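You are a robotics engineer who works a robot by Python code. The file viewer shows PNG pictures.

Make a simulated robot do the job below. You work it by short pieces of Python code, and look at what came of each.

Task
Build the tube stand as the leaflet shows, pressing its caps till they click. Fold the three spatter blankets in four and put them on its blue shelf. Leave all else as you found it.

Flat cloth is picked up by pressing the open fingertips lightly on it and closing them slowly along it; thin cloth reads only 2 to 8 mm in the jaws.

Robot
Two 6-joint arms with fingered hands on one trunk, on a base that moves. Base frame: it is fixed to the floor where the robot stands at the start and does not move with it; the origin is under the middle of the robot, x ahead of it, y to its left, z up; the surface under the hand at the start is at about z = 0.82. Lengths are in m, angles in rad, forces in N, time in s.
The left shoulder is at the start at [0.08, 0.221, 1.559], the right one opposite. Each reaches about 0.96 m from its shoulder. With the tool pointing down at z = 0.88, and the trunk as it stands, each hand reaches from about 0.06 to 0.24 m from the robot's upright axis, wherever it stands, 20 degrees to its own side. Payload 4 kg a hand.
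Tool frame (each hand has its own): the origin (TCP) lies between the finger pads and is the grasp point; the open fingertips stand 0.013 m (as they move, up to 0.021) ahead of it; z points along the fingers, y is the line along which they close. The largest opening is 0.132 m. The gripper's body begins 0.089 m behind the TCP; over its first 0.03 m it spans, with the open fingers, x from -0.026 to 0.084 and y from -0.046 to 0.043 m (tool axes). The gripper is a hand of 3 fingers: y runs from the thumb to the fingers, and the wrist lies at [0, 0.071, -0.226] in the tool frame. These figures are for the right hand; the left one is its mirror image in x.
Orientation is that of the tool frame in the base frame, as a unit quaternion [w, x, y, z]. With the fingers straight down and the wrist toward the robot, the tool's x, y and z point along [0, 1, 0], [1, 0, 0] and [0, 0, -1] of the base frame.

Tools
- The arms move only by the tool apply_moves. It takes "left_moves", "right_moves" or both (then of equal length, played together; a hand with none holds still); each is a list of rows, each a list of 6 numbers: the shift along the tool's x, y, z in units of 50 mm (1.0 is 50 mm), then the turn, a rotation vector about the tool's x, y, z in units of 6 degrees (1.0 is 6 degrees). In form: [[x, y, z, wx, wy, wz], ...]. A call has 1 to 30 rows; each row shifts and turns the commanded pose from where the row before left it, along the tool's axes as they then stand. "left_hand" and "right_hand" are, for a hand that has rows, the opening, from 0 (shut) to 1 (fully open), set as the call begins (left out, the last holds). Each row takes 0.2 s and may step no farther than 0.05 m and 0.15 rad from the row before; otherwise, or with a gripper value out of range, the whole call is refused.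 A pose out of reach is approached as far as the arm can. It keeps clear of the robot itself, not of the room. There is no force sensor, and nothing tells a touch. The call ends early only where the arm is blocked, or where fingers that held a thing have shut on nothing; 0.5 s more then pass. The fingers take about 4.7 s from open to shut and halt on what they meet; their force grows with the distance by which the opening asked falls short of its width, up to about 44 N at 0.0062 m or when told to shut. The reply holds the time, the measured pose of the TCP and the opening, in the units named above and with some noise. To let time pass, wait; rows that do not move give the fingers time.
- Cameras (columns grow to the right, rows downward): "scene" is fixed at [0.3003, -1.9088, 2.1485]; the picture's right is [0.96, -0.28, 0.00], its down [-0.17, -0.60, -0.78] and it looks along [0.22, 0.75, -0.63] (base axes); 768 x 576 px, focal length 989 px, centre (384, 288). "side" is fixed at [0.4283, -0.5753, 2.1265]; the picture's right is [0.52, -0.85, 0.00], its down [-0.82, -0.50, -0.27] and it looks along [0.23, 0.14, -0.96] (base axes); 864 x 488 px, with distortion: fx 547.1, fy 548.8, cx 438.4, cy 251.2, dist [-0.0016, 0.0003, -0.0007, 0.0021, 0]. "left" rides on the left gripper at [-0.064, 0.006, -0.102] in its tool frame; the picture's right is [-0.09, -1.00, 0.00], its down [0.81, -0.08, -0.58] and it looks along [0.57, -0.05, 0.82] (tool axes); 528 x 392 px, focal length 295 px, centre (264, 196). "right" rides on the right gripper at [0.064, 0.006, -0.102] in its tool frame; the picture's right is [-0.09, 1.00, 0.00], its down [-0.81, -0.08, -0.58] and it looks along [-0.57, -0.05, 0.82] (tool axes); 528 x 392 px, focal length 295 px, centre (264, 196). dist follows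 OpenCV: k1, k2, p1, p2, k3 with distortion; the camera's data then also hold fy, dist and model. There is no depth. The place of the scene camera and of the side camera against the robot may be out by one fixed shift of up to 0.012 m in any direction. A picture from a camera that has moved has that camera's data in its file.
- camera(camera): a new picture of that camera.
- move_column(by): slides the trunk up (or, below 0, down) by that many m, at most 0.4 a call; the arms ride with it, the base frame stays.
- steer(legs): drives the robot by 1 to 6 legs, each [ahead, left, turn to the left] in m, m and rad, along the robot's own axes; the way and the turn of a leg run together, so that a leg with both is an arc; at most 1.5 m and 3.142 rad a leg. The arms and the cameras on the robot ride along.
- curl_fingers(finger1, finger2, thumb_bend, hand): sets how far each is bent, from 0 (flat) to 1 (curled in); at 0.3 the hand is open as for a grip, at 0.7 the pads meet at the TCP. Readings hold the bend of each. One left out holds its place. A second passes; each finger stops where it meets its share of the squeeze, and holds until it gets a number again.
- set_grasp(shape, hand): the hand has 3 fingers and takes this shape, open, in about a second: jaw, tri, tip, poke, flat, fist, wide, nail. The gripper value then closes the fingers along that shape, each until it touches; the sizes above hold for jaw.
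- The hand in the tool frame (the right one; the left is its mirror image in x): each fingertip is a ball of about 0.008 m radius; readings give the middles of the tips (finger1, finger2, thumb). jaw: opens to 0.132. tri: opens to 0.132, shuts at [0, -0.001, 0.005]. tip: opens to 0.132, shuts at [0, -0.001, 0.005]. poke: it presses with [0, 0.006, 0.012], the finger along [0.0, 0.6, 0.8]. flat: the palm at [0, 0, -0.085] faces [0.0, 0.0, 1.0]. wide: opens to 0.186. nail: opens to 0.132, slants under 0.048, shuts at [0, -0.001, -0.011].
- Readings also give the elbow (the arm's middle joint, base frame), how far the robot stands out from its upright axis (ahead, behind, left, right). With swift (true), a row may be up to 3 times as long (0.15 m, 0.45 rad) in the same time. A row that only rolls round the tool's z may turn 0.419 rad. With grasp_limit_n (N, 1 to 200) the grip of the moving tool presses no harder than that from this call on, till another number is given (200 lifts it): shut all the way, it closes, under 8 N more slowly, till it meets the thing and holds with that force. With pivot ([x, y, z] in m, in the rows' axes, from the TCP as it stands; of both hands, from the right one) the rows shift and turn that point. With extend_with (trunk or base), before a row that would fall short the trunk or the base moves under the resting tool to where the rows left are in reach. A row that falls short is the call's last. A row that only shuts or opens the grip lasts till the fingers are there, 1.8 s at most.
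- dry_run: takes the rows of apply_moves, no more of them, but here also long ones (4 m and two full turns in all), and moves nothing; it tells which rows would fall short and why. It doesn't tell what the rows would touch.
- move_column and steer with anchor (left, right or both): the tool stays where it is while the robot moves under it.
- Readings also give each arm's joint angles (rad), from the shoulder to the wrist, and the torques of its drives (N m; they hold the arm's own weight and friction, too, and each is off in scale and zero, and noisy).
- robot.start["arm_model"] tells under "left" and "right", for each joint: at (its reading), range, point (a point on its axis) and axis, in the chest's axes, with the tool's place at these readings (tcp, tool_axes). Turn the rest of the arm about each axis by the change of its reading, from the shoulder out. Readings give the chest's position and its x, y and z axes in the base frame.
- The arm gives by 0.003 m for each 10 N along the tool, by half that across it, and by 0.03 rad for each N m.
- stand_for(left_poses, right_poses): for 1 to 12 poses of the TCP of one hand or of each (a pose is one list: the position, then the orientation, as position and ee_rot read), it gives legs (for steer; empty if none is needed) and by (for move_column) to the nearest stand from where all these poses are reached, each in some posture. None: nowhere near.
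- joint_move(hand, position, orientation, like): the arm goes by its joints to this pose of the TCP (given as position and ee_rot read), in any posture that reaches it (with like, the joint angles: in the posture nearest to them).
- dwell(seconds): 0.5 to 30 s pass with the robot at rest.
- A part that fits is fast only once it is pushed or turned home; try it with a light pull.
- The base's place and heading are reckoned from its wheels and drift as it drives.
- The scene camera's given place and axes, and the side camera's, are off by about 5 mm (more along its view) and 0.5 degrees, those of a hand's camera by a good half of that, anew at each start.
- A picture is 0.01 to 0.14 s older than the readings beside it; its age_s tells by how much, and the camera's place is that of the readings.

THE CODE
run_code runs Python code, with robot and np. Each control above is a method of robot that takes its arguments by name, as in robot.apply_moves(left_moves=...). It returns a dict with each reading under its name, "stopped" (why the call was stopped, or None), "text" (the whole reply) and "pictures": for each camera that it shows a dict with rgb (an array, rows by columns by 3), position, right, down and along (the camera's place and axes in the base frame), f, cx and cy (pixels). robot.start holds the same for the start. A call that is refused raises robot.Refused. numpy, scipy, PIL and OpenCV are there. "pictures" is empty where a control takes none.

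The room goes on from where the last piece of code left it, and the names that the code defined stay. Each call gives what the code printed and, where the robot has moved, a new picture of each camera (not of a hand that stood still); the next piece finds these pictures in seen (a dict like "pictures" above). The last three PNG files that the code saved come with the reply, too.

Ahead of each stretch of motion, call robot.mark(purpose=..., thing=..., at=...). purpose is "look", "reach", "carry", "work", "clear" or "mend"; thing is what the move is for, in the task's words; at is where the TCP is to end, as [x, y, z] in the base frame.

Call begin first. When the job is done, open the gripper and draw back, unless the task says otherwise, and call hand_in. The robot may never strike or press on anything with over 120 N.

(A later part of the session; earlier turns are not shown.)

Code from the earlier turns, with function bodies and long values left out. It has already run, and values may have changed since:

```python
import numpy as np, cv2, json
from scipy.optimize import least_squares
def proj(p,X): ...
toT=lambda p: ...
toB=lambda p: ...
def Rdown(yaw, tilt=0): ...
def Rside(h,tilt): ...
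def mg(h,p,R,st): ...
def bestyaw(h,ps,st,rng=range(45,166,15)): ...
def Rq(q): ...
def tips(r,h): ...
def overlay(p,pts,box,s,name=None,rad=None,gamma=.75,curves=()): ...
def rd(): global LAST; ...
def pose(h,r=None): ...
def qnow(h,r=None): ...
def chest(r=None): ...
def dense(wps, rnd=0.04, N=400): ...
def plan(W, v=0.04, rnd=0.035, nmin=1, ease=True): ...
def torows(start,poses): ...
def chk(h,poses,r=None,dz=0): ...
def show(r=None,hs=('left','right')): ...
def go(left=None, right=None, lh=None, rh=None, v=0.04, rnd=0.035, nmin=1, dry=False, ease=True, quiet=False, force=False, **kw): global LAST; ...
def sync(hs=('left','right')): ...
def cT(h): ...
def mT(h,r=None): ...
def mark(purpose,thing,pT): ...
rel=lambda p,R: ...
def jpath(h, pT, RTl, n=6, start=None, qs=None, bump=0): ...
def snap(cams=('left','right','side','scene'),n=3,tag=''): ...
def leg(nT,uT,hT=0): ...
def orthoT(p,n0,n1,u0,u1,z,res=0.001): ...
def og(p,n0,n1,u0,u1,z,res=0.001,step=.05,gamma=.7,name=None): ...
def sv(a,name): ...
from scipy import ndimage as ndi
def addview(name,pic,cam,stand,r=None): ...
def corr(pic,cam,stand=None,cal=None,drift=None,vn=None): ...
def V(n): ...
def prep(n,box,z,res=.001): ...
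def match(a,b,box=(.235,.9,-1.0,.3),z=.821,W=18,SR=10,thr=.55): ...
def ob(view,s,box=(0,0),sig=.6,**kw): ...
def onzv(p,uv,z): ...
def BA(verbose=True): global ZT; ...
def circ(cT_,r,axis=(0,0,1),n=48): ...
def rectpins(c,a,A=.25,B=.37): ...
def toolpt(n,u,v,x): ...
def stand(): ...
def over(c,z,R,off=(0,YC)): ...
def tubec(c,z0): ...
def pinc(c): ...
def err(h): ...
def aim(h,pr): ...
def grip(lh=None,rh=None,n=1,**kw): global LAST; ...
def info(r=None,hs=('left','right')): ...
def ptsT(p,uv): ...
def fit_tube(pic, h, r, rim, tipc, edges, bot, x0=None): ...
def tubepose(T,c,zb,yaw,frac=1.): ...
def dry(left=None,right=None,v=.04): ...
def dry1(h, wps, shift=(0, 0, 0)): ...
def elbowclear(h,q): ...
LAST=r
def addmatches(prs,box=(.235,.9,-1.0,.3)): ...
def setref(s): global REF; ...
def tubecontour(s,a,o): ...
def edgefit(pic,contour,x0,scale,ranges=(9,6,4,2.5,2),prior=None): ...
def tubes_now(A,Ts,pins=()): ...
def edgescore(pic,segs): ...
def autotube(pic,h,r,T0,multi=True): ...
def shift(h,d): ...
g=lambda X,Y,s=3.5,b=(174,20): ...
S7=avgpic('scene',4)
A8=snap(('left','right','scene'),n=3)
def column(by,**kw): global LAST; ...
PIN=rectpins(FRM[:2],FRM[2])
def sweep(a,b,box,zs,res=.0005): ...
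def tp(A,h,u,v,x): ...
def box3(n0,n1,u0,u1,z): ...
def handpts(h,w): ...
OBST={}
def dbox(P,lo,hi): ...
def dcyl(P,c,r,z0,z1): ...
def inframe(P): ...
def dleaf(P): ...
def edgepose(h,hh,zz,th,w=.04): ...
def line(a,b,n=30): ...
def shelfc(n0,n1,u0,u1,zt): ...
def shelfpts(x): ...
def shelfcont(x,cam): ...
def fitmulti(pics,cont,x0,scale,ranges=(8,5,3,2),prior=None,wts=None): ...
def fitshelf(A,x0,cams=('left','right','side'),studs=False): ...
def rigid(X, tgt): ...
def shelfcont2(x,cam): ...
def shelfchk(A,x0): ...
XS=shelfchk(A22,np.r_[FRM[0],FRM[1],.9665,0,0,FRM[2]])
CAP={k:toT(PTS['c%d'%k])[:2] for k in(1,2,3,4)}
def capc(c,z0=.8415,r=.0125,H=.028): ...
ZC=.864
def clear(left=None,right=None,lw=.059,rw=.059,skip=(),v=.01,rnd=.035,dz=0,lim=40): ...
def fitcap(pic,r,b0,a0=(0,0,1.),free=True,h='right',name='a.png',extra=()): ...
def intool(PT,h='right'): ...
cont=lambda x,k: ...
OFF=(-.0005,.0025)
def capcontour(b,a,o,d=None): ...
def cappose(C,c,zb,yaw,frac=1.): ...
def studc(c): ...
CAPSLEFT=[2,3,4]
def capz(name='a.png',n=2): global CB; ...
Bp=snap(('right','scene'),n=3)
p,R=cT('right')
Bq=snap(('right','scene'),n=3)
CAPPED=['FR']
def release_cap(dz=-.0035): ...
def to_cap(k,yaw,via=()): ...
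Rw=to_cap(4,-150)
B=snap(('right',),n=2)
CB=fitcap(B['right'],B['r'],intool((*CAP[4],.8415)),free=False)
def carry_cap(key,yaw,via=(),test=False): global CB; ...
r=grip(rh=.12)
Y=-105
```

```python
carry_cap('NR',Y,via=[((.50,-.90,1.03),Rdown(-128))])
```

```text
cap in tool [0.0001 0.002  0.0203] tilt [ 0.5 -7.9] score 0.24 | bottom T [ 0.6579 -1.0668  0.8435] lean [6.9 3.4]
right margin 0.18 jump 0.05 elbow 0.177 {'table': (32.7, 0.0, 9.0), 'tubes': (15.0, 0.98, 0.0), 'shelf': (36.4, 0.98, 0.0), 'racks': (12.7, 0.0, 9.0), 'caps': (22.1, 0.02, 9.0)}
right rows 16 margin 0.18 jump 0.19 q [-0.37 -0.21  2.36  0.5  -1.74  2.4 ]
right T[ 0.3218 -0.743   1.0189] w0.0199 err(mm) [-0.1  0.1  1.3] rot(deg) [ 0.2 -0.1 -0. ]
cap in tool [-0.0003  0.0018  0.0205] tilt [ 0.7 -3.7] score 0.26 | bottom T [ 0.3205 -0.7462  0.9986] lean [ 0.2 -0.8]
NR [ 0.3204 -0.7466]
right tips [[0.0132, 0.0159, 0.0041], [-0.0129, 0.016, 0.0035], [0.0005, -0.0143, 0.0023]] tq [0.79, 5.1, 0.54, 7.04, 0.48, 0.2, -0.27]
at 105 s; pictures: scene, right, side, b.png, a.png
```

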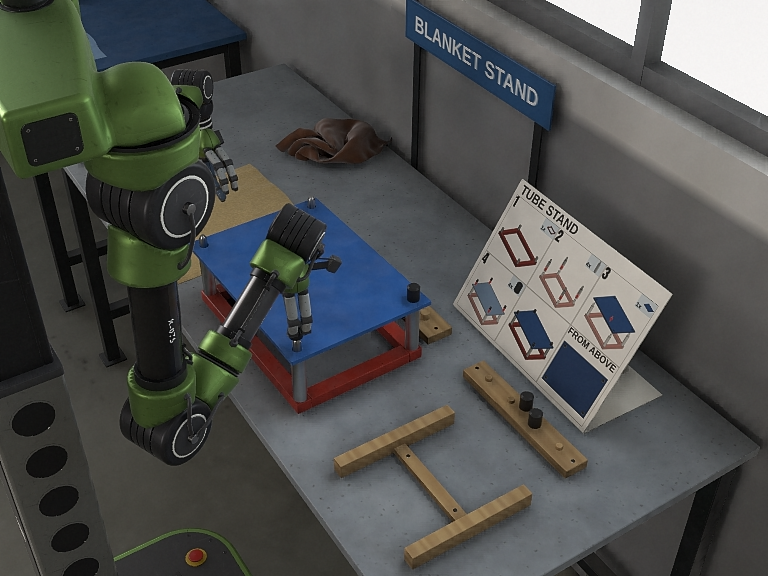

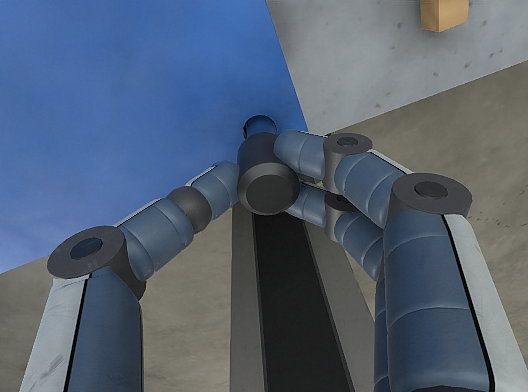

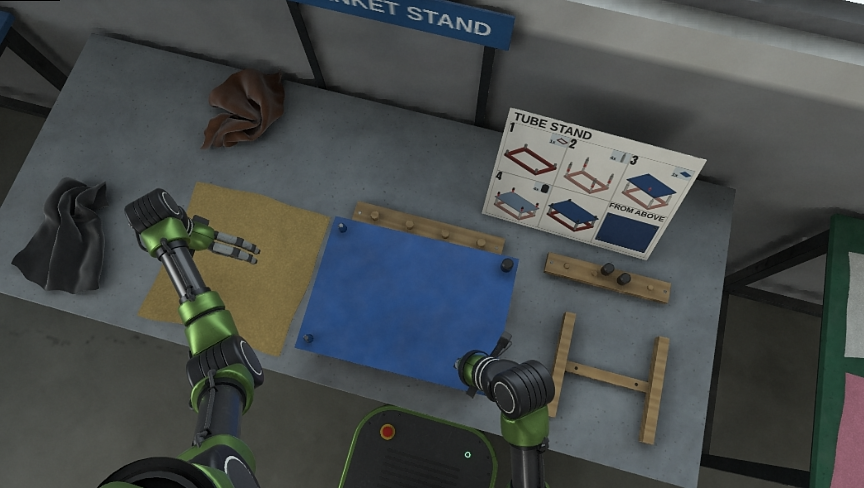

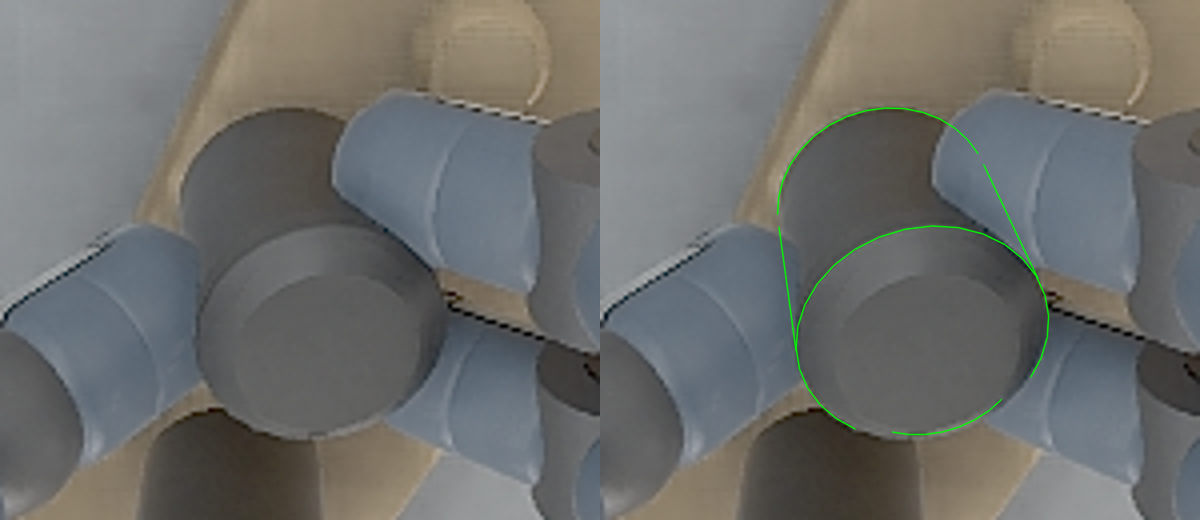

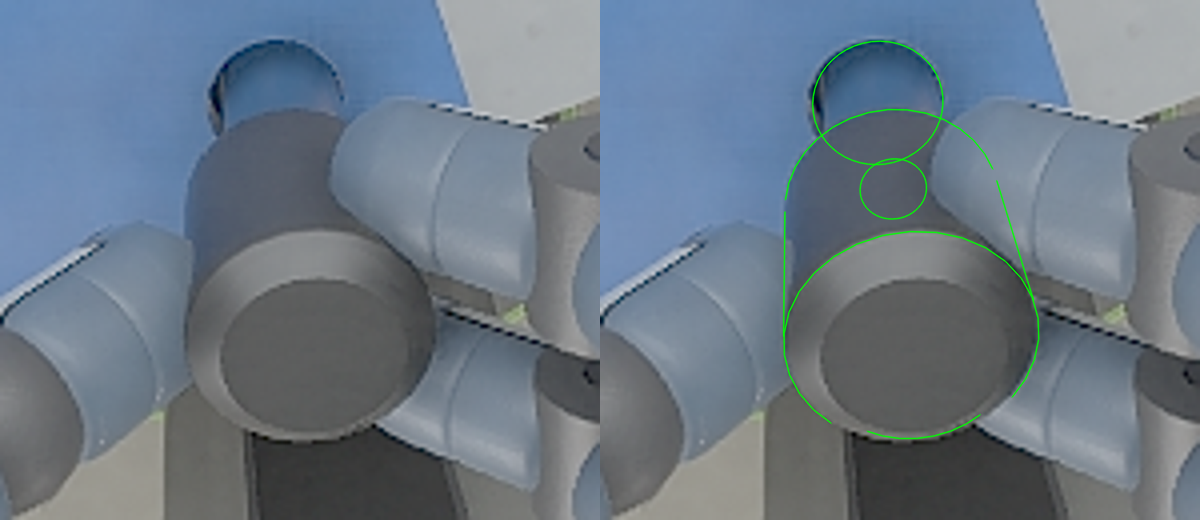

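```python
def press_cap(key,yaw,off=(0,0),depth=.0125):
    c=PIN[key]+np.array(off); C2=(CB[0],np.array([CB[1][0]*.5,CB[1][1],1.]))
    mark('work','caps',(*c,.988)); e0=err('right')
    go(right=[aim('right',cappose(C2,c,z,yaw)) for z in(.994,.9665)],v=.008); z1=capz()
    if z1>.9725: print('cap stands high'); return
    go(right=[shift('right',[0,0,-depth])],rh=0,nmin=4,ease=False); z2=capz(); info(hs=['right'])
    print('sank %.1f mm'%(1000*(z1-z2)))
    Bp=snap(('right','scene'),n=3); zt=mT('right')[0][2]
    p,R=cT('right'); go(right=[((p[0],p[1],zt+.0058-e0[2]),R)],nmin=4,ease=False); capz(); info(hs=['right'])
    Bq=snap(('right','scene','left'),n=3); u,v=proj(corr(Bp['scene'],'scene'),toB([*c,.91])).astype(int)
    sv(np.hstack([overlay(corr(B['scene'],'scene'),[],(u-24,v-45,u+24,v+40),9) for B in(Bp,Bq)]),'b.png'); return Bp,Bq
BB=press_cap('NR',Y,(0,-.0003))
```

```text
right rows 6 margin 0.21 jump 0.02 q [-0.35 -0.25  2.29  0.51 -1.64  2.33]
right T[ 0.3217 -0.7438  0.9903] w0.0202 err(mm) [-0.   0.4  4.8] rot(deg) [-0.1 -0.4 -0. ]
cap in tool [-0.0007  0.002   0.0203] tilt [ 0.8 -2.8] score 0.26 | bottom T [ 0.3202 -0.7468  0.9702] lean [ 0.6 -1.1]
right rows 4 margin 0.28 jump 0.03 q [-0.35 -0.26  2.26  0.51 -1.6   2.31]
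right T[ 0.3224 -0.7422  0.9868] w0.0226 err(mm) [ 0.8  2.  13.8] rot(deg) [-0.2 -0.7 -0. ]
cap in tool [-0.0005  0.0034  0.0178] tilt [ 0.6 -3.6] score 0.26 | bottom T [ 0.3209 -0.7465  0.9693] lean [ 1.  -0.3]
right tips [[0.0116, 0.0149, 0.0022], [-0.0122, 0.016, 0.0029], [-0.0003, -0.0123, -0.0006]] tq [0.49, -6.43, 0.91, -4.37, -1.12, -0.76, -0.26]
sank 0.9 mm
right rows 4 margin 0.26 jump 0.04 q [-0.34 -0.24  2.3   0.52 -1.66  2.33]
right T[ 0.3214 -0.7442  0.9905] w0.0218 err(mm) [-0.2 -0.  -0.8] rot(deg) [-0.3 -0.2 -0. ]
cap in tool [-0.0001  0.0032  0.019 ] tilt [ 0.7 -4.8] score 0.27 | bottom T [ 0.3201 -0.7485  0.9718] lean [0.8 0.7]
right tips [[0.0121, 0.016, 0.004], [-0.0119, 0.0157, 0.0038], [-0.0003, -0.0123, -0.0006]] tq [-0.08, 5.89, 0.85, 9.15, 0.61, 0.16, -0.09]
at 110 s; pictures: scene, right, side, a.png, b.png
```

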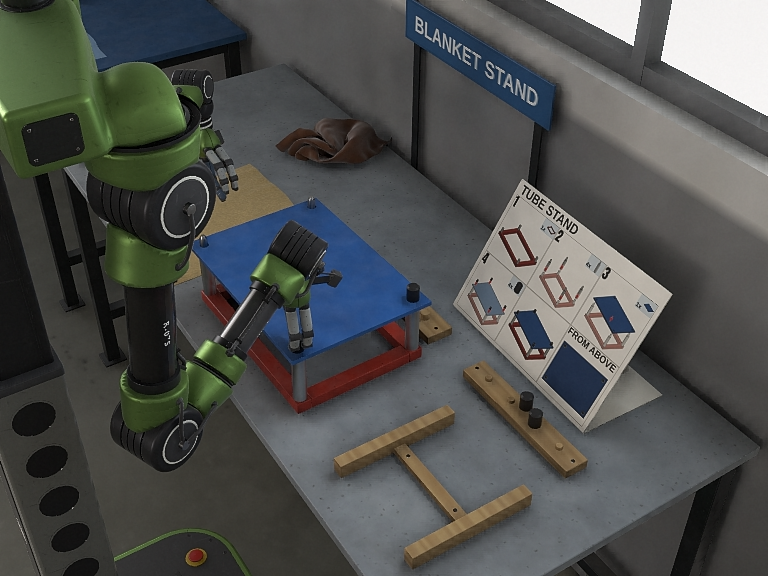

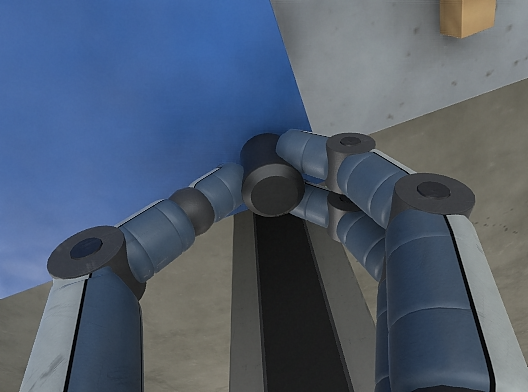

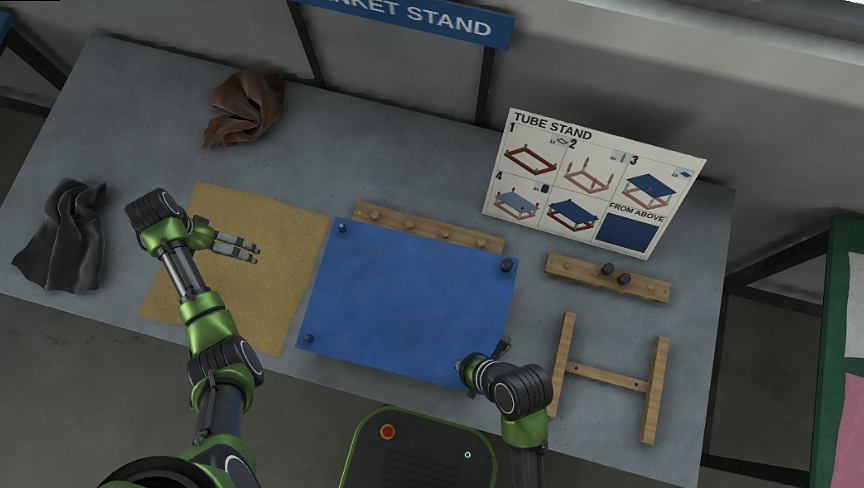

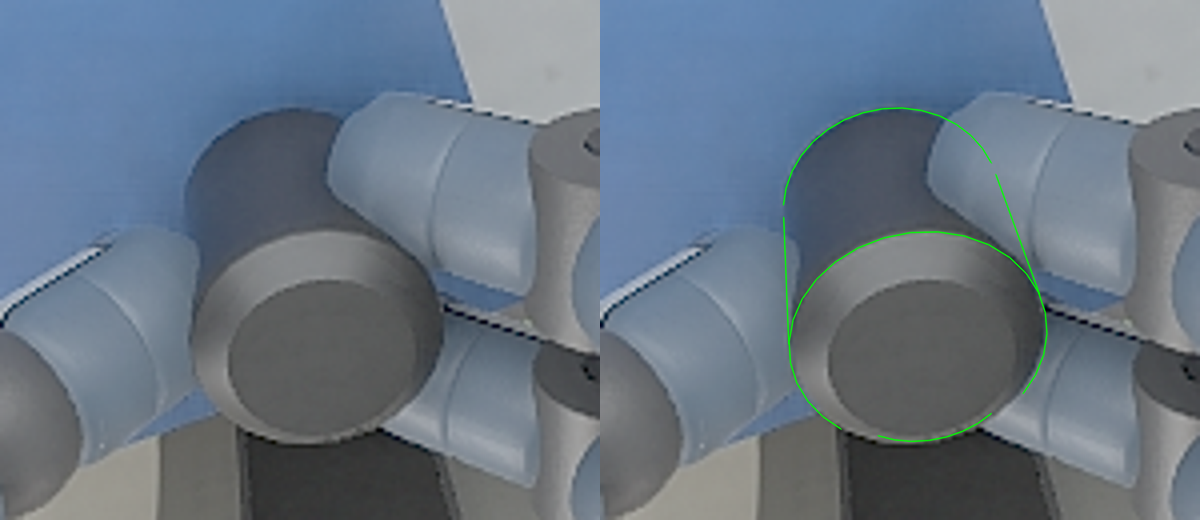

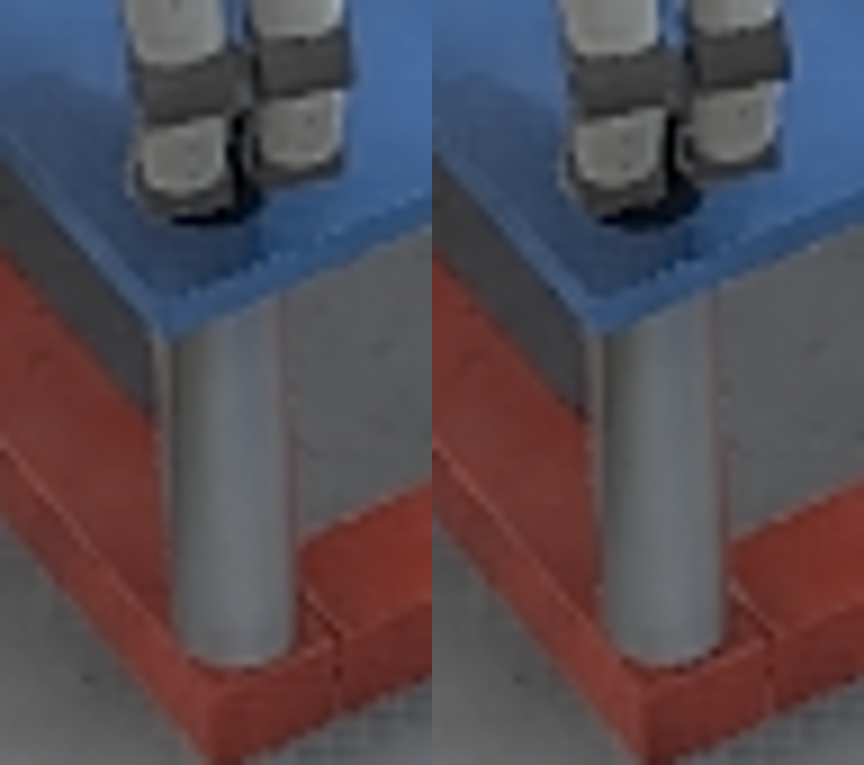

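```python
def patchshift(a,b,box):
    f=lambda p:np.log(p['rgb'][box[1]:box[3],box[0]:box[2]].astype(np.float32)+12)
    A,B=f(a),f(b); yy,xx=np.mgrid[2:A.shape[0]-2,2:A.shape[1]-2]
    def res(x): return np.concatenate([(ndi.map_coordinates(B[...,c],[yy+x[1],xx+x[0]],order=3,mode='nearest')+x[2]-A[2:-2,2:-2,c]).ravel() for c in range(3)])
    return least_squares(res,[0.01,0.01,0]).x[:2]
def rise(BB,corner):
    Bp,Bq=BB; p=corr(Bp['scene'],'scene'); X=np.array(corner); u,v=proj(p,toB(X)).astype(int)
    d=patchshift(Bp['scene'],Bq['scene'],(u-9,v-7,u+9,v+8)); J=np.array([proj(p,toB(X+e))-proj(p,toB(X)) for e in np.eye(3)*.001]).T
    print('px shift',d,'px per mm n,u,z',J.round(2).tolist())
f=shelfpts(XS); rise(BB,toT(f([[-.15,-.21,-.004]]))[0]); rise(BB,[*(PIN['NR']+[-.003,-.012]),.85]); rise(BB,[*(PIN['NR']+[-.015,-.015]),.825])
rise((Bp,Bq),toT(f([[.15,-.21,-.004]]))[0])
sv(np.hstack([overlay(corr(B['right'],'right'),[],(200,60,360,240),4) for B in BB]),'a.png')
```

```text
px shift [ 0.0172 -0.0015] px per mm n,u,z [[0.51, -0.27, -0.03], [-0.21, -0.33, -0.42]]
px shift [ 0.0074 -0.0169] px per mm n,u,z [[0.48, -0.27, -0.03], [-0.21, -0.33, -0.39]]
px shift [0.0124 0.0111] px per mm n,u,z [[0.48, -0.26, -0.03], [-0.21, -0.33, -0.38]]
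px shift [0.01 0.01] px per mm n,u,z [[0.44, -0.3, 0.02], [-0.18, -0.29, -0.41]]
at 110 s; pictures: a.png
```

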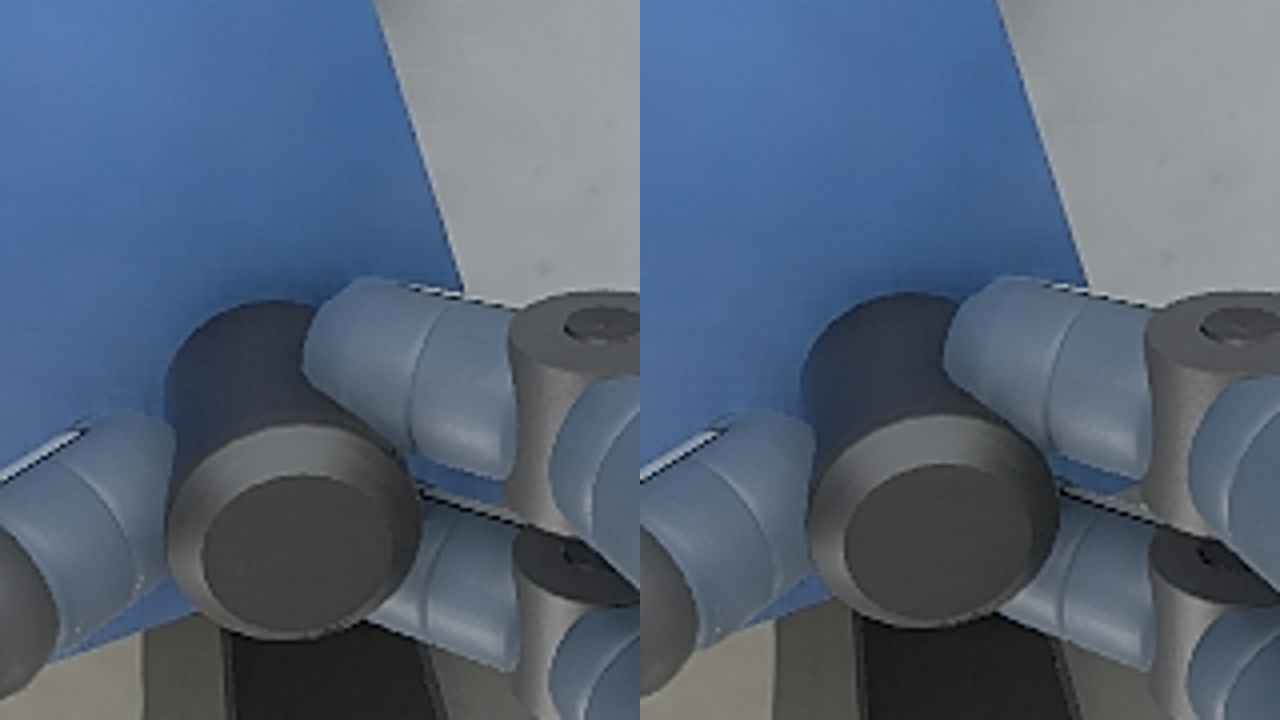

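```python
def patchshift(a,b,box):
    f=lambda p:np.log(p['rgb'][box[1]:box[3],box[0]:box[2]].astype(float)+12)
    A,B=f(a),f(b); yy,xx=np.mgrid[2:A.shape[0]-2,2:A.shape[1]-2]
    def res(x): return np.concatenate([(ndi.map_coordinates(B[...,c],[yy+x[1],xx+x[0]],order=3,mode='nearest')+x[2]-A[2:-2,2:-2,c]).ravel() for c in range(3)])
    return least_squares(res,[0.1,0.1,0]).x[:2]
rise(BB,toT(f([[-.15,-.21,-.004]]))[0]); rise(BB,[*(PIN['NR']+[-.003,-.012]),.85]); rise(BB,[*(PIN['NR']+[-.015,-.015]),.825])
print('first cap'); rise((Bp,Bq),toT(f([[.15,-.21,-.004]]))[0]); rise((Bp,Bq),[*(PIN['FR']+[-.003,-.012]),.85]); rise((Bp,Bq),[*(PIN['FR']+[.015,-.015]),.825])
print('NR pressed vs before shelf'); rise((dict(scene=S7),BB[0]),[*(PIN['NR']+[-.003,-.012]),.85]); rise((dict(scene=S7),BB[0]),[*(PIN['NR']+[-.015,-.015]),.825])
sv(np.hstack([overlay(corr(s_,'scene'),[],(284,385,320,418),12) for s_ in(S7,A8['scene'],BB[0]['scene'],BB[1]['scene'])]),'a.png')
```

```text
px shift [ 0.1358 -0.3301] px per mm n,u,z [[0.51, -0.27, -0.03], [-0.21, -0.33, -0.42]]
px shift [-0.3667 -0.2925] px per mm n,u,z [[0.48, -0.27, -0.03], [-0.21, -0.33, -0.39]]
px shift [ 0.0416 -0.031 ] px per mm n,u,z [[0.48, -0.26, -0.03], [-0.21, -0.33, -0.38]]
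first cap
px shift [ 0.1729 -0.6234] px per mm n,u,z [[0.44, -0.3, 0.02], [-0.18, -0.29, -0.41]]
px shift [-0.0588  0.2935] px per mm n,u,z [[0.43, -0.29, 0.01], [-0.19, -0.29, -0.38]]
px shift [-0.0034  0.0348] px per mm n,u,z [[0.42, -0.29, 0.01], [-0.19, -0.29, -0.38]]
NR pressed vs before shelf
px shift [0.1629 0.0774] px per mm n,u,z [[0.48, -0.27, -0.03], [-0.21, -0.33, -0.39]]
px shift [-0.0287  0.0121] px per mm n,u,z [[0.48, -0.26, -0.03], [-0.21, -0.33, -0.38]]
at 110 s; pictures: a.png
```

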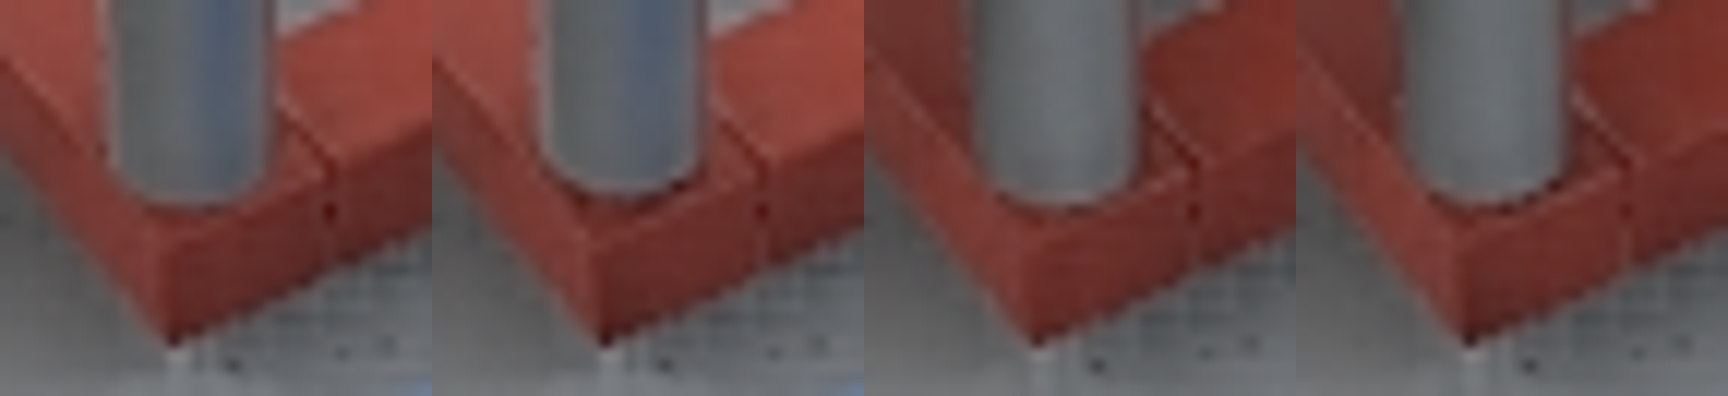

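```python
release_cap(); CAPPED.append('NR')
for k in(3,2): fitcap(B['right'],B['r'],Rq(B['r']['right_ee_rot']).T@(toB([*CAP[k],.8415])-B['r']['right_position']),free=False,name='c.png')
CAP[3]=CAP[3]+[-.0004,0]
Rw=to_cap(3,-150,via=[((.47,-.87,1.04),Rdown(-128))])
mark('reach','caps',Rw[-1][0]); r=go(right=Rw,v=.04,rnd=.025)
B=snap(('right',),n=2); CB=fitcap(B['right'],B['r'],intool((*CAP[3],.8415)),free=False)
```

```text
right T[ 0.3217 -0.7445  0.989 ] w0.0439 err(mm) [-0.  -0.3  1.2] rot(deg) [-0.  -0.2 -0. ]
cap in tool [-0.0436 -0.01    0.023 ] tilt [ 0. -0.] score 0.30 | bottom T [ 0.6463 -1.0231  0.8408] lean [-0.1 -0.1]
cap in tool [-0.0721 -0.0427  0.0222] tilt [0. 0.] score 0.33 | bottom T [ 0.6603 -0.982   0.8415] lean [-0.1 -0.1]
right margin 0.18 jump 0.04 elbow 0.173 {'table': (28.2, 0.98, 9.0), 'tubes': (14.3, 0.0, 9.0), 'shelf': (10.5, 0.0, 0.0), 'racks': (8.2, 0.98, 9.0), 'caps': (9.3, 0.97, 1.0), 'capped': (9.8, 0.02, 9.0)}
right rows 17 margin 0.18 jump 0.14 q [ 0.31  0.51  0.96  0.58 -1.04  2.12]
right T[ 0.6495 -1.0227  0.8637] w0.0439 err(mm) [ 0.  -0.5  1. ] rot(deg) [ 0.1 -0.1 -0.1]
cap in tool [0.0002 0.0034 0.0222] tilt [ 0. -0.] score 0.28 | bottom T [ 0.6467 -1.0245  0.8415] lean [0.1 0.1]
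at 115 s; pictures: scene, right, side, c.png, a.png
```

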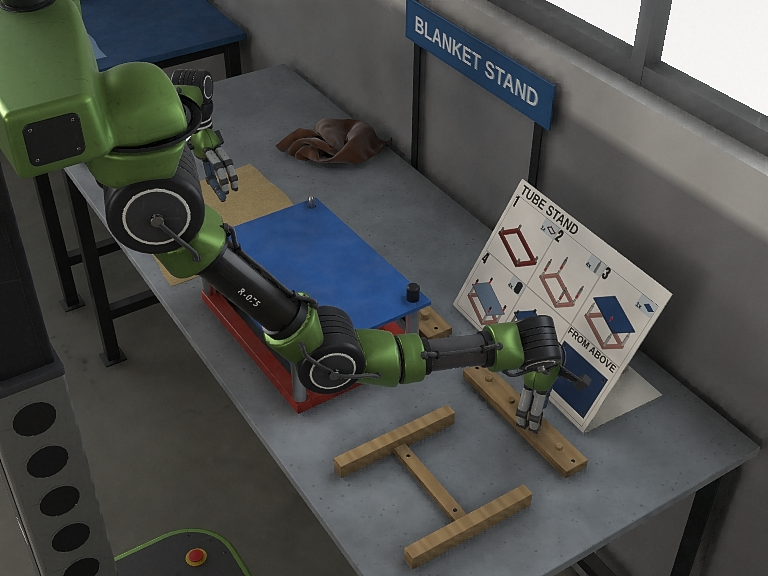

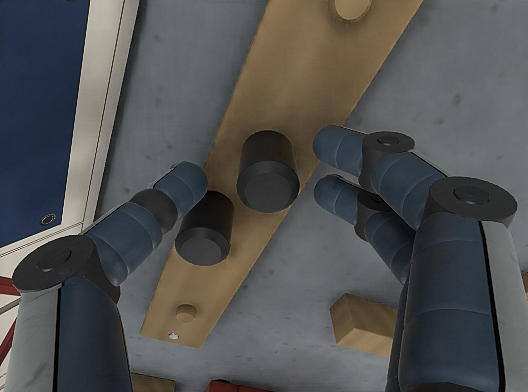

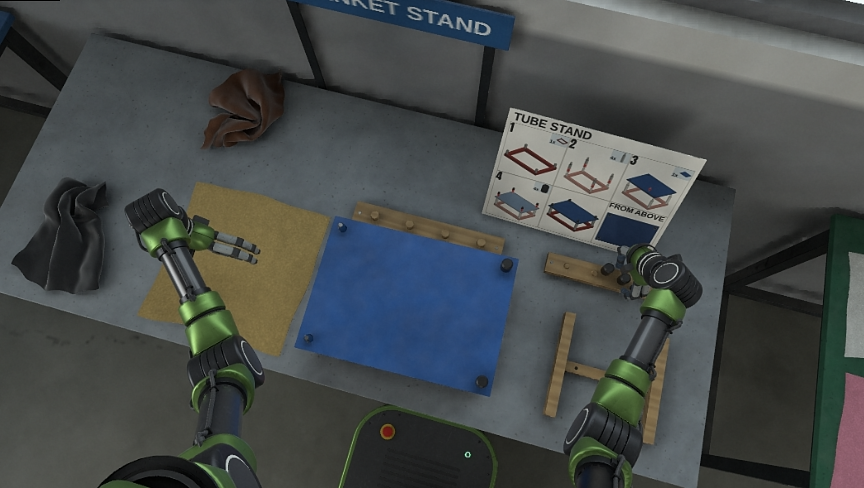

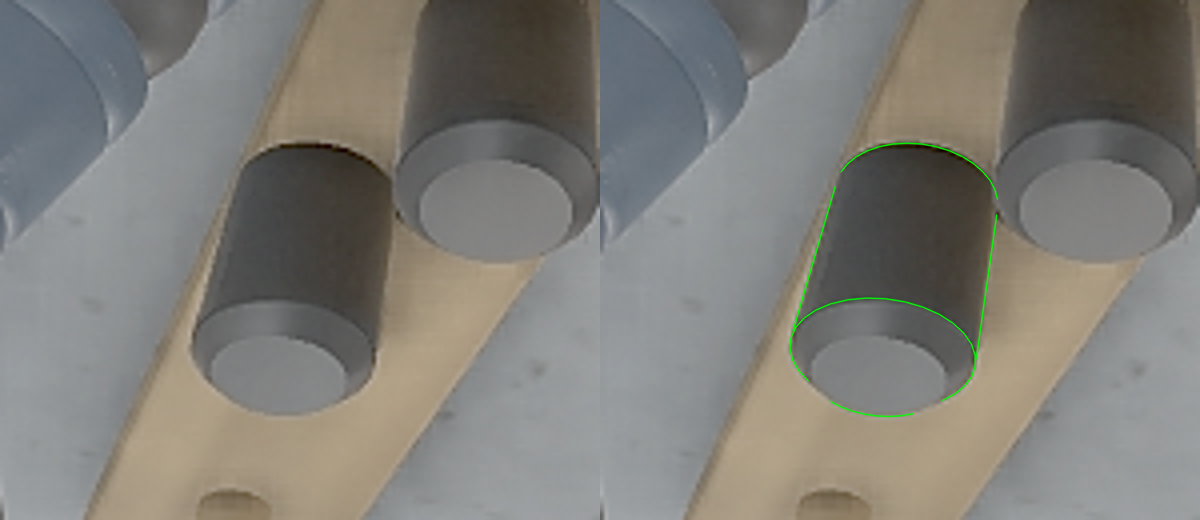

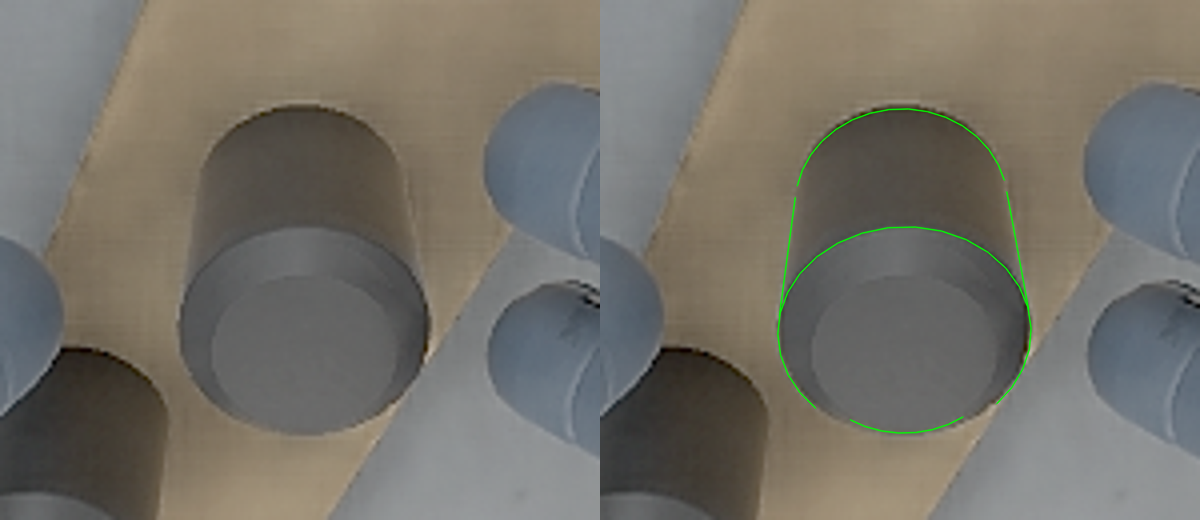

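```python
r=grip(rh=.12); info(hs=['right'])
Y=-75; VIA=[((.60,-.90,1.04),Rdown(-135)),((.45,-.62,1.05),Rdown(-98))]
print('left elbow',toT(LAST['left_elbow']))
carry_cap('NL',Y,via=VIA,test=True)
```

```text
right T[ 0.6495 -1.0227  0.8639] w0.0170 err(mm) [ 0.  -0.5  1.2] rot(deg) [ 0.1 -0.1 -0.1]
right tips [[0.0122, 0.0155, 0.0041], [-0.0122, 0.0162, 0.0047], [0.0009, -0.0135, 0.0033]] tq [0.59, 22.79, 0.78, 7.65, 0.46, 0.11, -0.24]
left elbow [ 0.2062 -0.3031  1.149 ]
cap in tool [0.0007 0.0026 0.0215] tilt [ 0.6 -2.5] score 0.23 | bottom T [ 0.6476 -1.0245  0.8424] lean [2.5 0.8]
right margin 0.31 jump 0.04 elbow 0.246 {'table': (32.7, 0.0, 9.0), 'tubes': (15.7, 0.99, 18.0), 'shelf': (38.6, 0.99, 18.0), 'racks': (12.7, 0.0, 9.0), 'caps': (9.2, 0.0, 1.0), 'capped': (39.3, 0.43, 0.0)}
{'right': (23, np.float64(0.31), np.float64(0.15))} every row is in reach
at 117 s; pictures: scene, right, side, b.png
```

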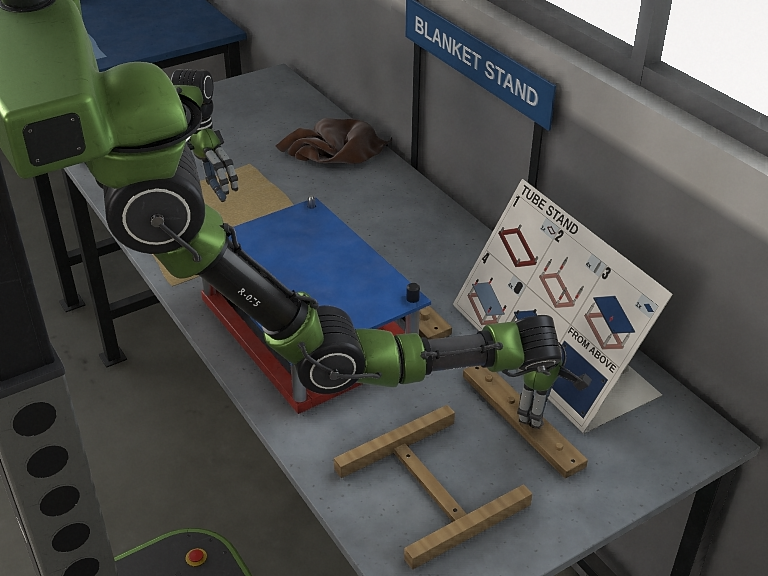

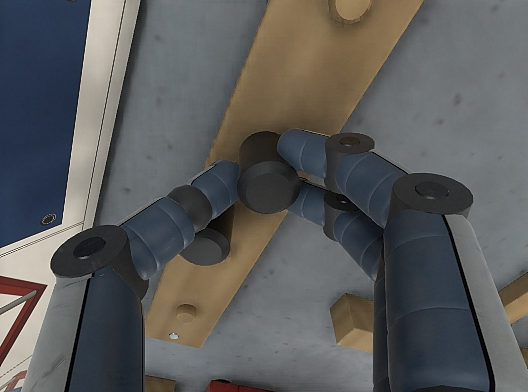

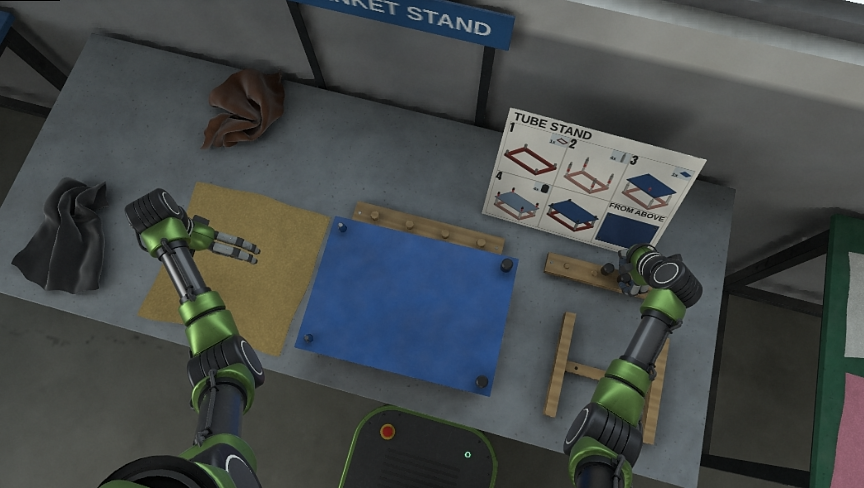

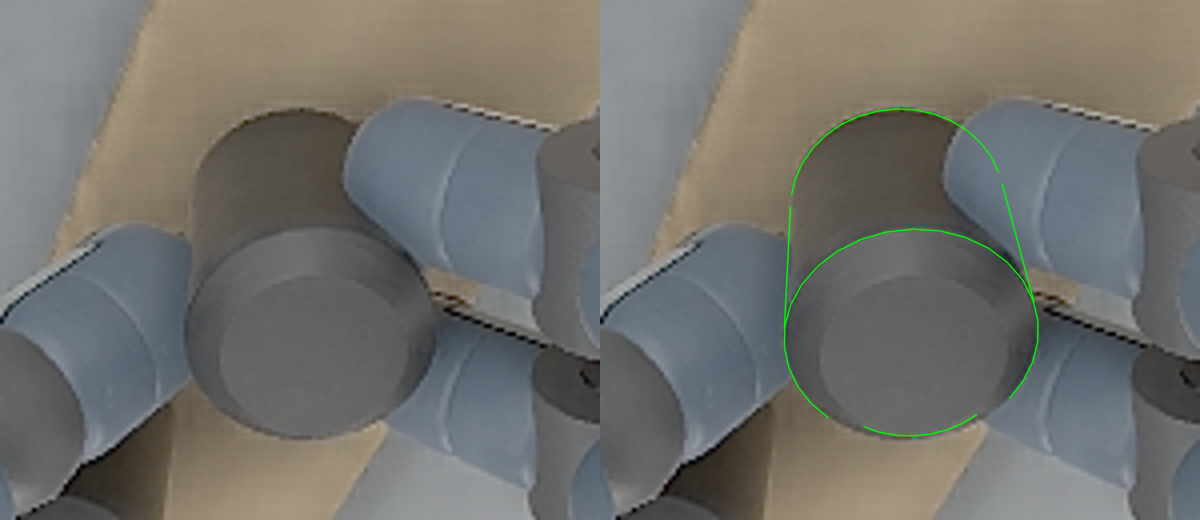

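```python
def carry_cap(key,yaw,via=(),left=None):
    global CB
    B=snap(('right',),n=2); CB=fitcap(B['right'],B['r'],*CB,name='a.png')
    p,R=cT('right'); e=np.array([-.0005,0,.0015])
    t1=cappose(CB,PIN[key],1.016,yaw,.6); t2=cappose(CB,PIN[key],.999,yaw,.6)
    Rw=[(p+[0,0,.05],R)]+list(via)+[(t1[0]-e,t1[1]),(t2[0]-e,t2[1])]; Lw=None
    if left is not None:
        pl,Rl=cT('left'); Lw=[(pl+(np.array(left)-pl)*s,Rl) for s in [.1,.5,.9,1,1][:len(Rw)]]
    clear(Lw,Rw,rw=.02,rnd=.03)
    mark('carry','caps',Rw[-1][0]); r=go(Lw,Rw,v=.04,rnd=.03)
    B=snap(('right',),n=2); CB=fitcap(B['right'],B['r'],*CB,extra=studc(PIN[key])); print(key,PIN[key]); info(hs=['right'])
carry_cap('NL',Y,via=VIA,left=(.42,-.06,.94)); print('left elbow',toT(LAST['left_elbow']))
```

```text
cap in tool [0.0007 0.0026 0.0214] tilt [ 0.6 -2.5] score 0.23 | bottom T [ 0.6476 -1.0246  0.8425] lean [2.5 0.8]
left margin 0.29 jump 0.02 elbow 0.400 {}
right margin 0.31 jump 0.04 elbow 0.246 {'table': (32.7, 0.0, 9.0), 'tubes': (15.6, 0.99, 18.0), 'shelf': (38.5, 0.99, 18.0), 'racks': (12.7, 0.0, 9.0), 'caps': (9.2, 0.0, 1.0), 'capped': (39.3, 0.43, 0.0)}
hand-hand 55
left rows 23 margin 0.29 jump 0.03 q [ 0.96  0.72  0.79  0.06 -1.58 -2.5 ]
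right rows 23 margin 0.31 jump 0.15 q [-1.04  0.45  1.53  0.47 -1.48  2.43]
left T[ 0.4188 -0.0593  0.9393] w0.0498 err(mm) [-1.2  0.7 -0.7] rot(deg) [-0.1  0.  -0.1]
right T[ 0.3107 -0.3737  1.019 ] w0.0160 err(mm) [0.1 0.2 0.1] rot(deg) [ 0.1 -0.1 -0.2]
cap in tool [-0.0011  0.002   0.0231] tilt [ 0.5 -0.2] score 0.28 | bottom T [ 0.3102 -0.3765  0.9959] lean [ 0.5 -1.2]
NL [ 0.3115 -0.3768]
right tips [[0.0122, 0.0155, 0.0041], [-0.0118, 0.0162, 0.0047], [-0.0004, -0.0171, 0.0045]] tq [-0.13, 21.49, 1.26, 7.87, 0.24, 0.18, -0.25]
left elbow [ 0.218  -0.2273  1.204 ]
at 122 s; pictures: scene, right, left, side, a.png
```

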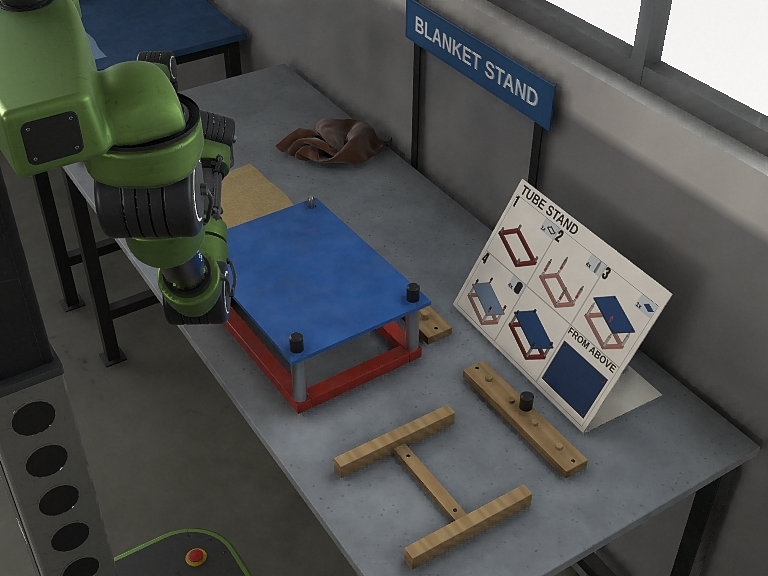

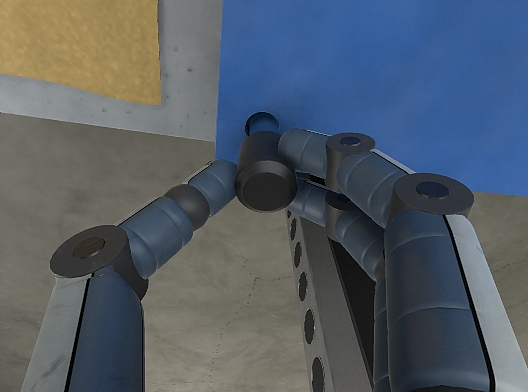

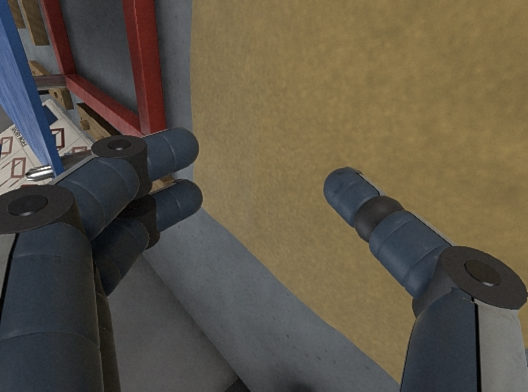

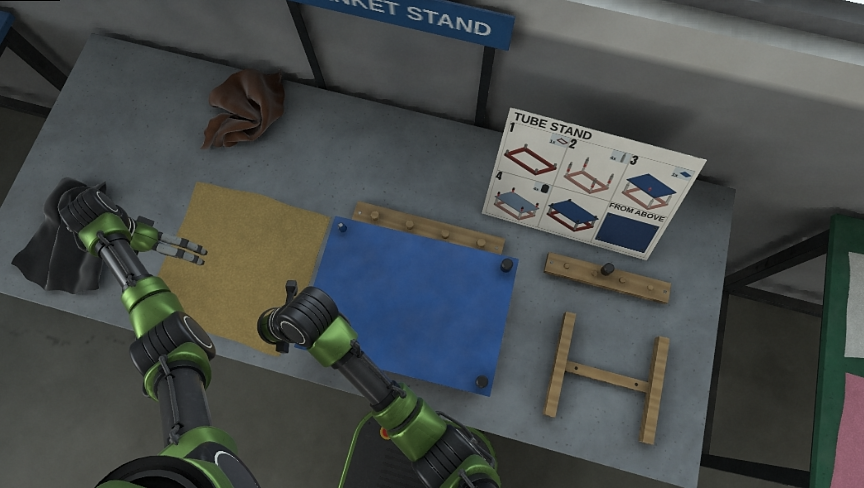

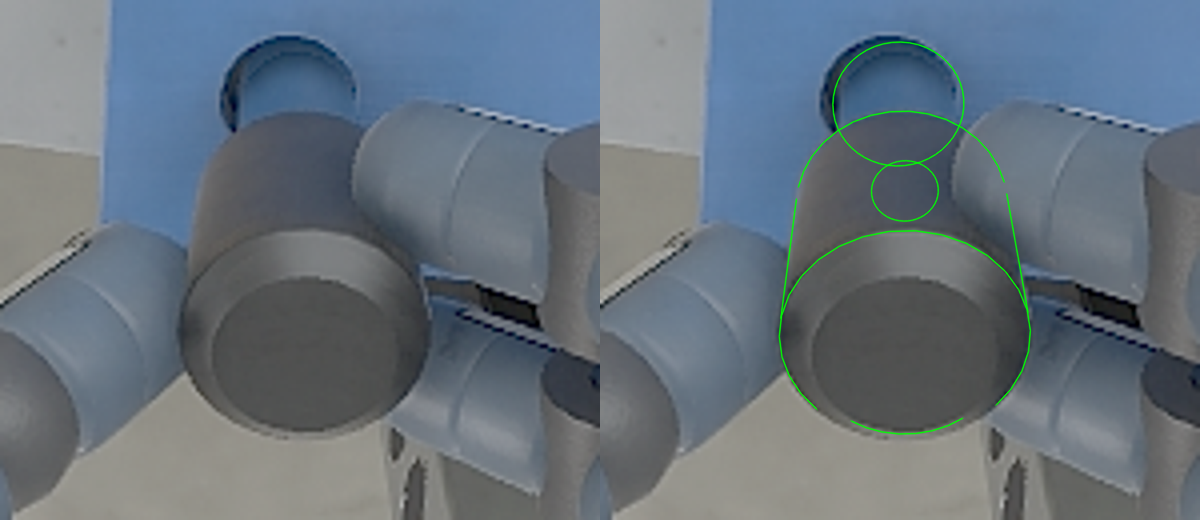

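```python
BB=press_cap('NL',Y,(0,0))
def rise2(BB,corner,cam):
    Bp,Bq=BB; p=corr(Bp[cam],cam); X=np.array(corner); u,v=proj(p,toB(X)).astype(int)
    d=patchshift(Bp[cam],Bq[cam],(u-9,v-7,u+9,v+8)); J=np.array([proj(p,toB(X+e))-proj(p,toB(X)) for e in np.eye(3)*.001]).T
    print('px shift',d,'px per mm n,u,z',J.round(2).tolist())
rise(BB,toT(f([[.15,.21,-.004]]))[0]); rise(BB,toT(f([[-.15,-.05,-.004]]))[0]); rise(BB,toT(f([[.05,.21,0]]))[0])
```

```text
right rows 6 margin 0.53 jump 0.02 q [-1.03  0.42  1.49  0.49 -1.41  2.38]
right T[ 0.3126 -0.3741  0.9914] w0.0172 err(mm) [0.6 0.5 1.9] rot(deg) [ 0.2 -0.3 -0.2]
cap in tool [-0.0013  0.0021  0.0225] tilt [0.9 0.1] score 0.27 | bottom T [ 0.3119 -0.3765  0.9689] lean [ 1. -0.]
right rows 4 margin 0.61 jump 0.02 q [-1.03  0.41  1.46  0.5  -1.38  2.36]
right T[ 0.3122 -0.3734  0.9879] w0.0192 err(mm) [ 0.3  1.2 10.9] rot(deg) [ 0.1 -0.5 -0.2]
cap in tool [-0.0015  0.003   0.0199] tilt [ 0.3 -0.9] score 0.27 | bottom T [ 0.3117 -0.3768  0.968 ] lean [0.4 0.8]
right tips [[0.012, 0.0151, 0.0035], [-0.0119, 0.0158, 0.0042], [0.0, -0.0127, 0.0021]] tq [1.17, 7.61, 0.59, -0.34, -1.0, -0.23, -0.57]
sank 0.9 mm
right rows 4 margin 0.59 jump 0.03 q [-1.02  0.42  1.49  0.49 -1.41  2.38]
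right T[ 0.3122 -0.3746  0.9916] w0.0189 err(mm) [ 0.2  0.  -2. ] rot(deg) [-0.2 -0.3 -0.2]
cap in tool [-0.0013  0.0027  0.021 ] tilt [ 0.9 -1.8] score 0.28 | bottom T [ 0.3117 -0.3777  0.9707] lean [0.5 1.5]
right tips [[0.012, 0.0151, 0.0035], [-0.0119, 0.0158, 0.0042], [0.0, -0.0127, 0.0021]] tq [0.11, 25.39, 0.78, 9.69, 0.63, 0.45, -0.22]
px shift [ 0.1037 -0.1464] px per mm n,u,z [[0.41, -0.23, -0.02], [-0.14, -0.22, -0.39]]
px shift [0.8337 0.3933] px per mm n,u,z [[0.49, -0.24, -0.04], [-0.19, -0.3, -0.41]]
px shift [-1.4393 -0.0286] px per mm n,u,z [[0.42, -0.22, -0.03], [-0.14, -0.23, -0.39]]
at 127 s; pictures: scene, right, side, a.png, b.png
```

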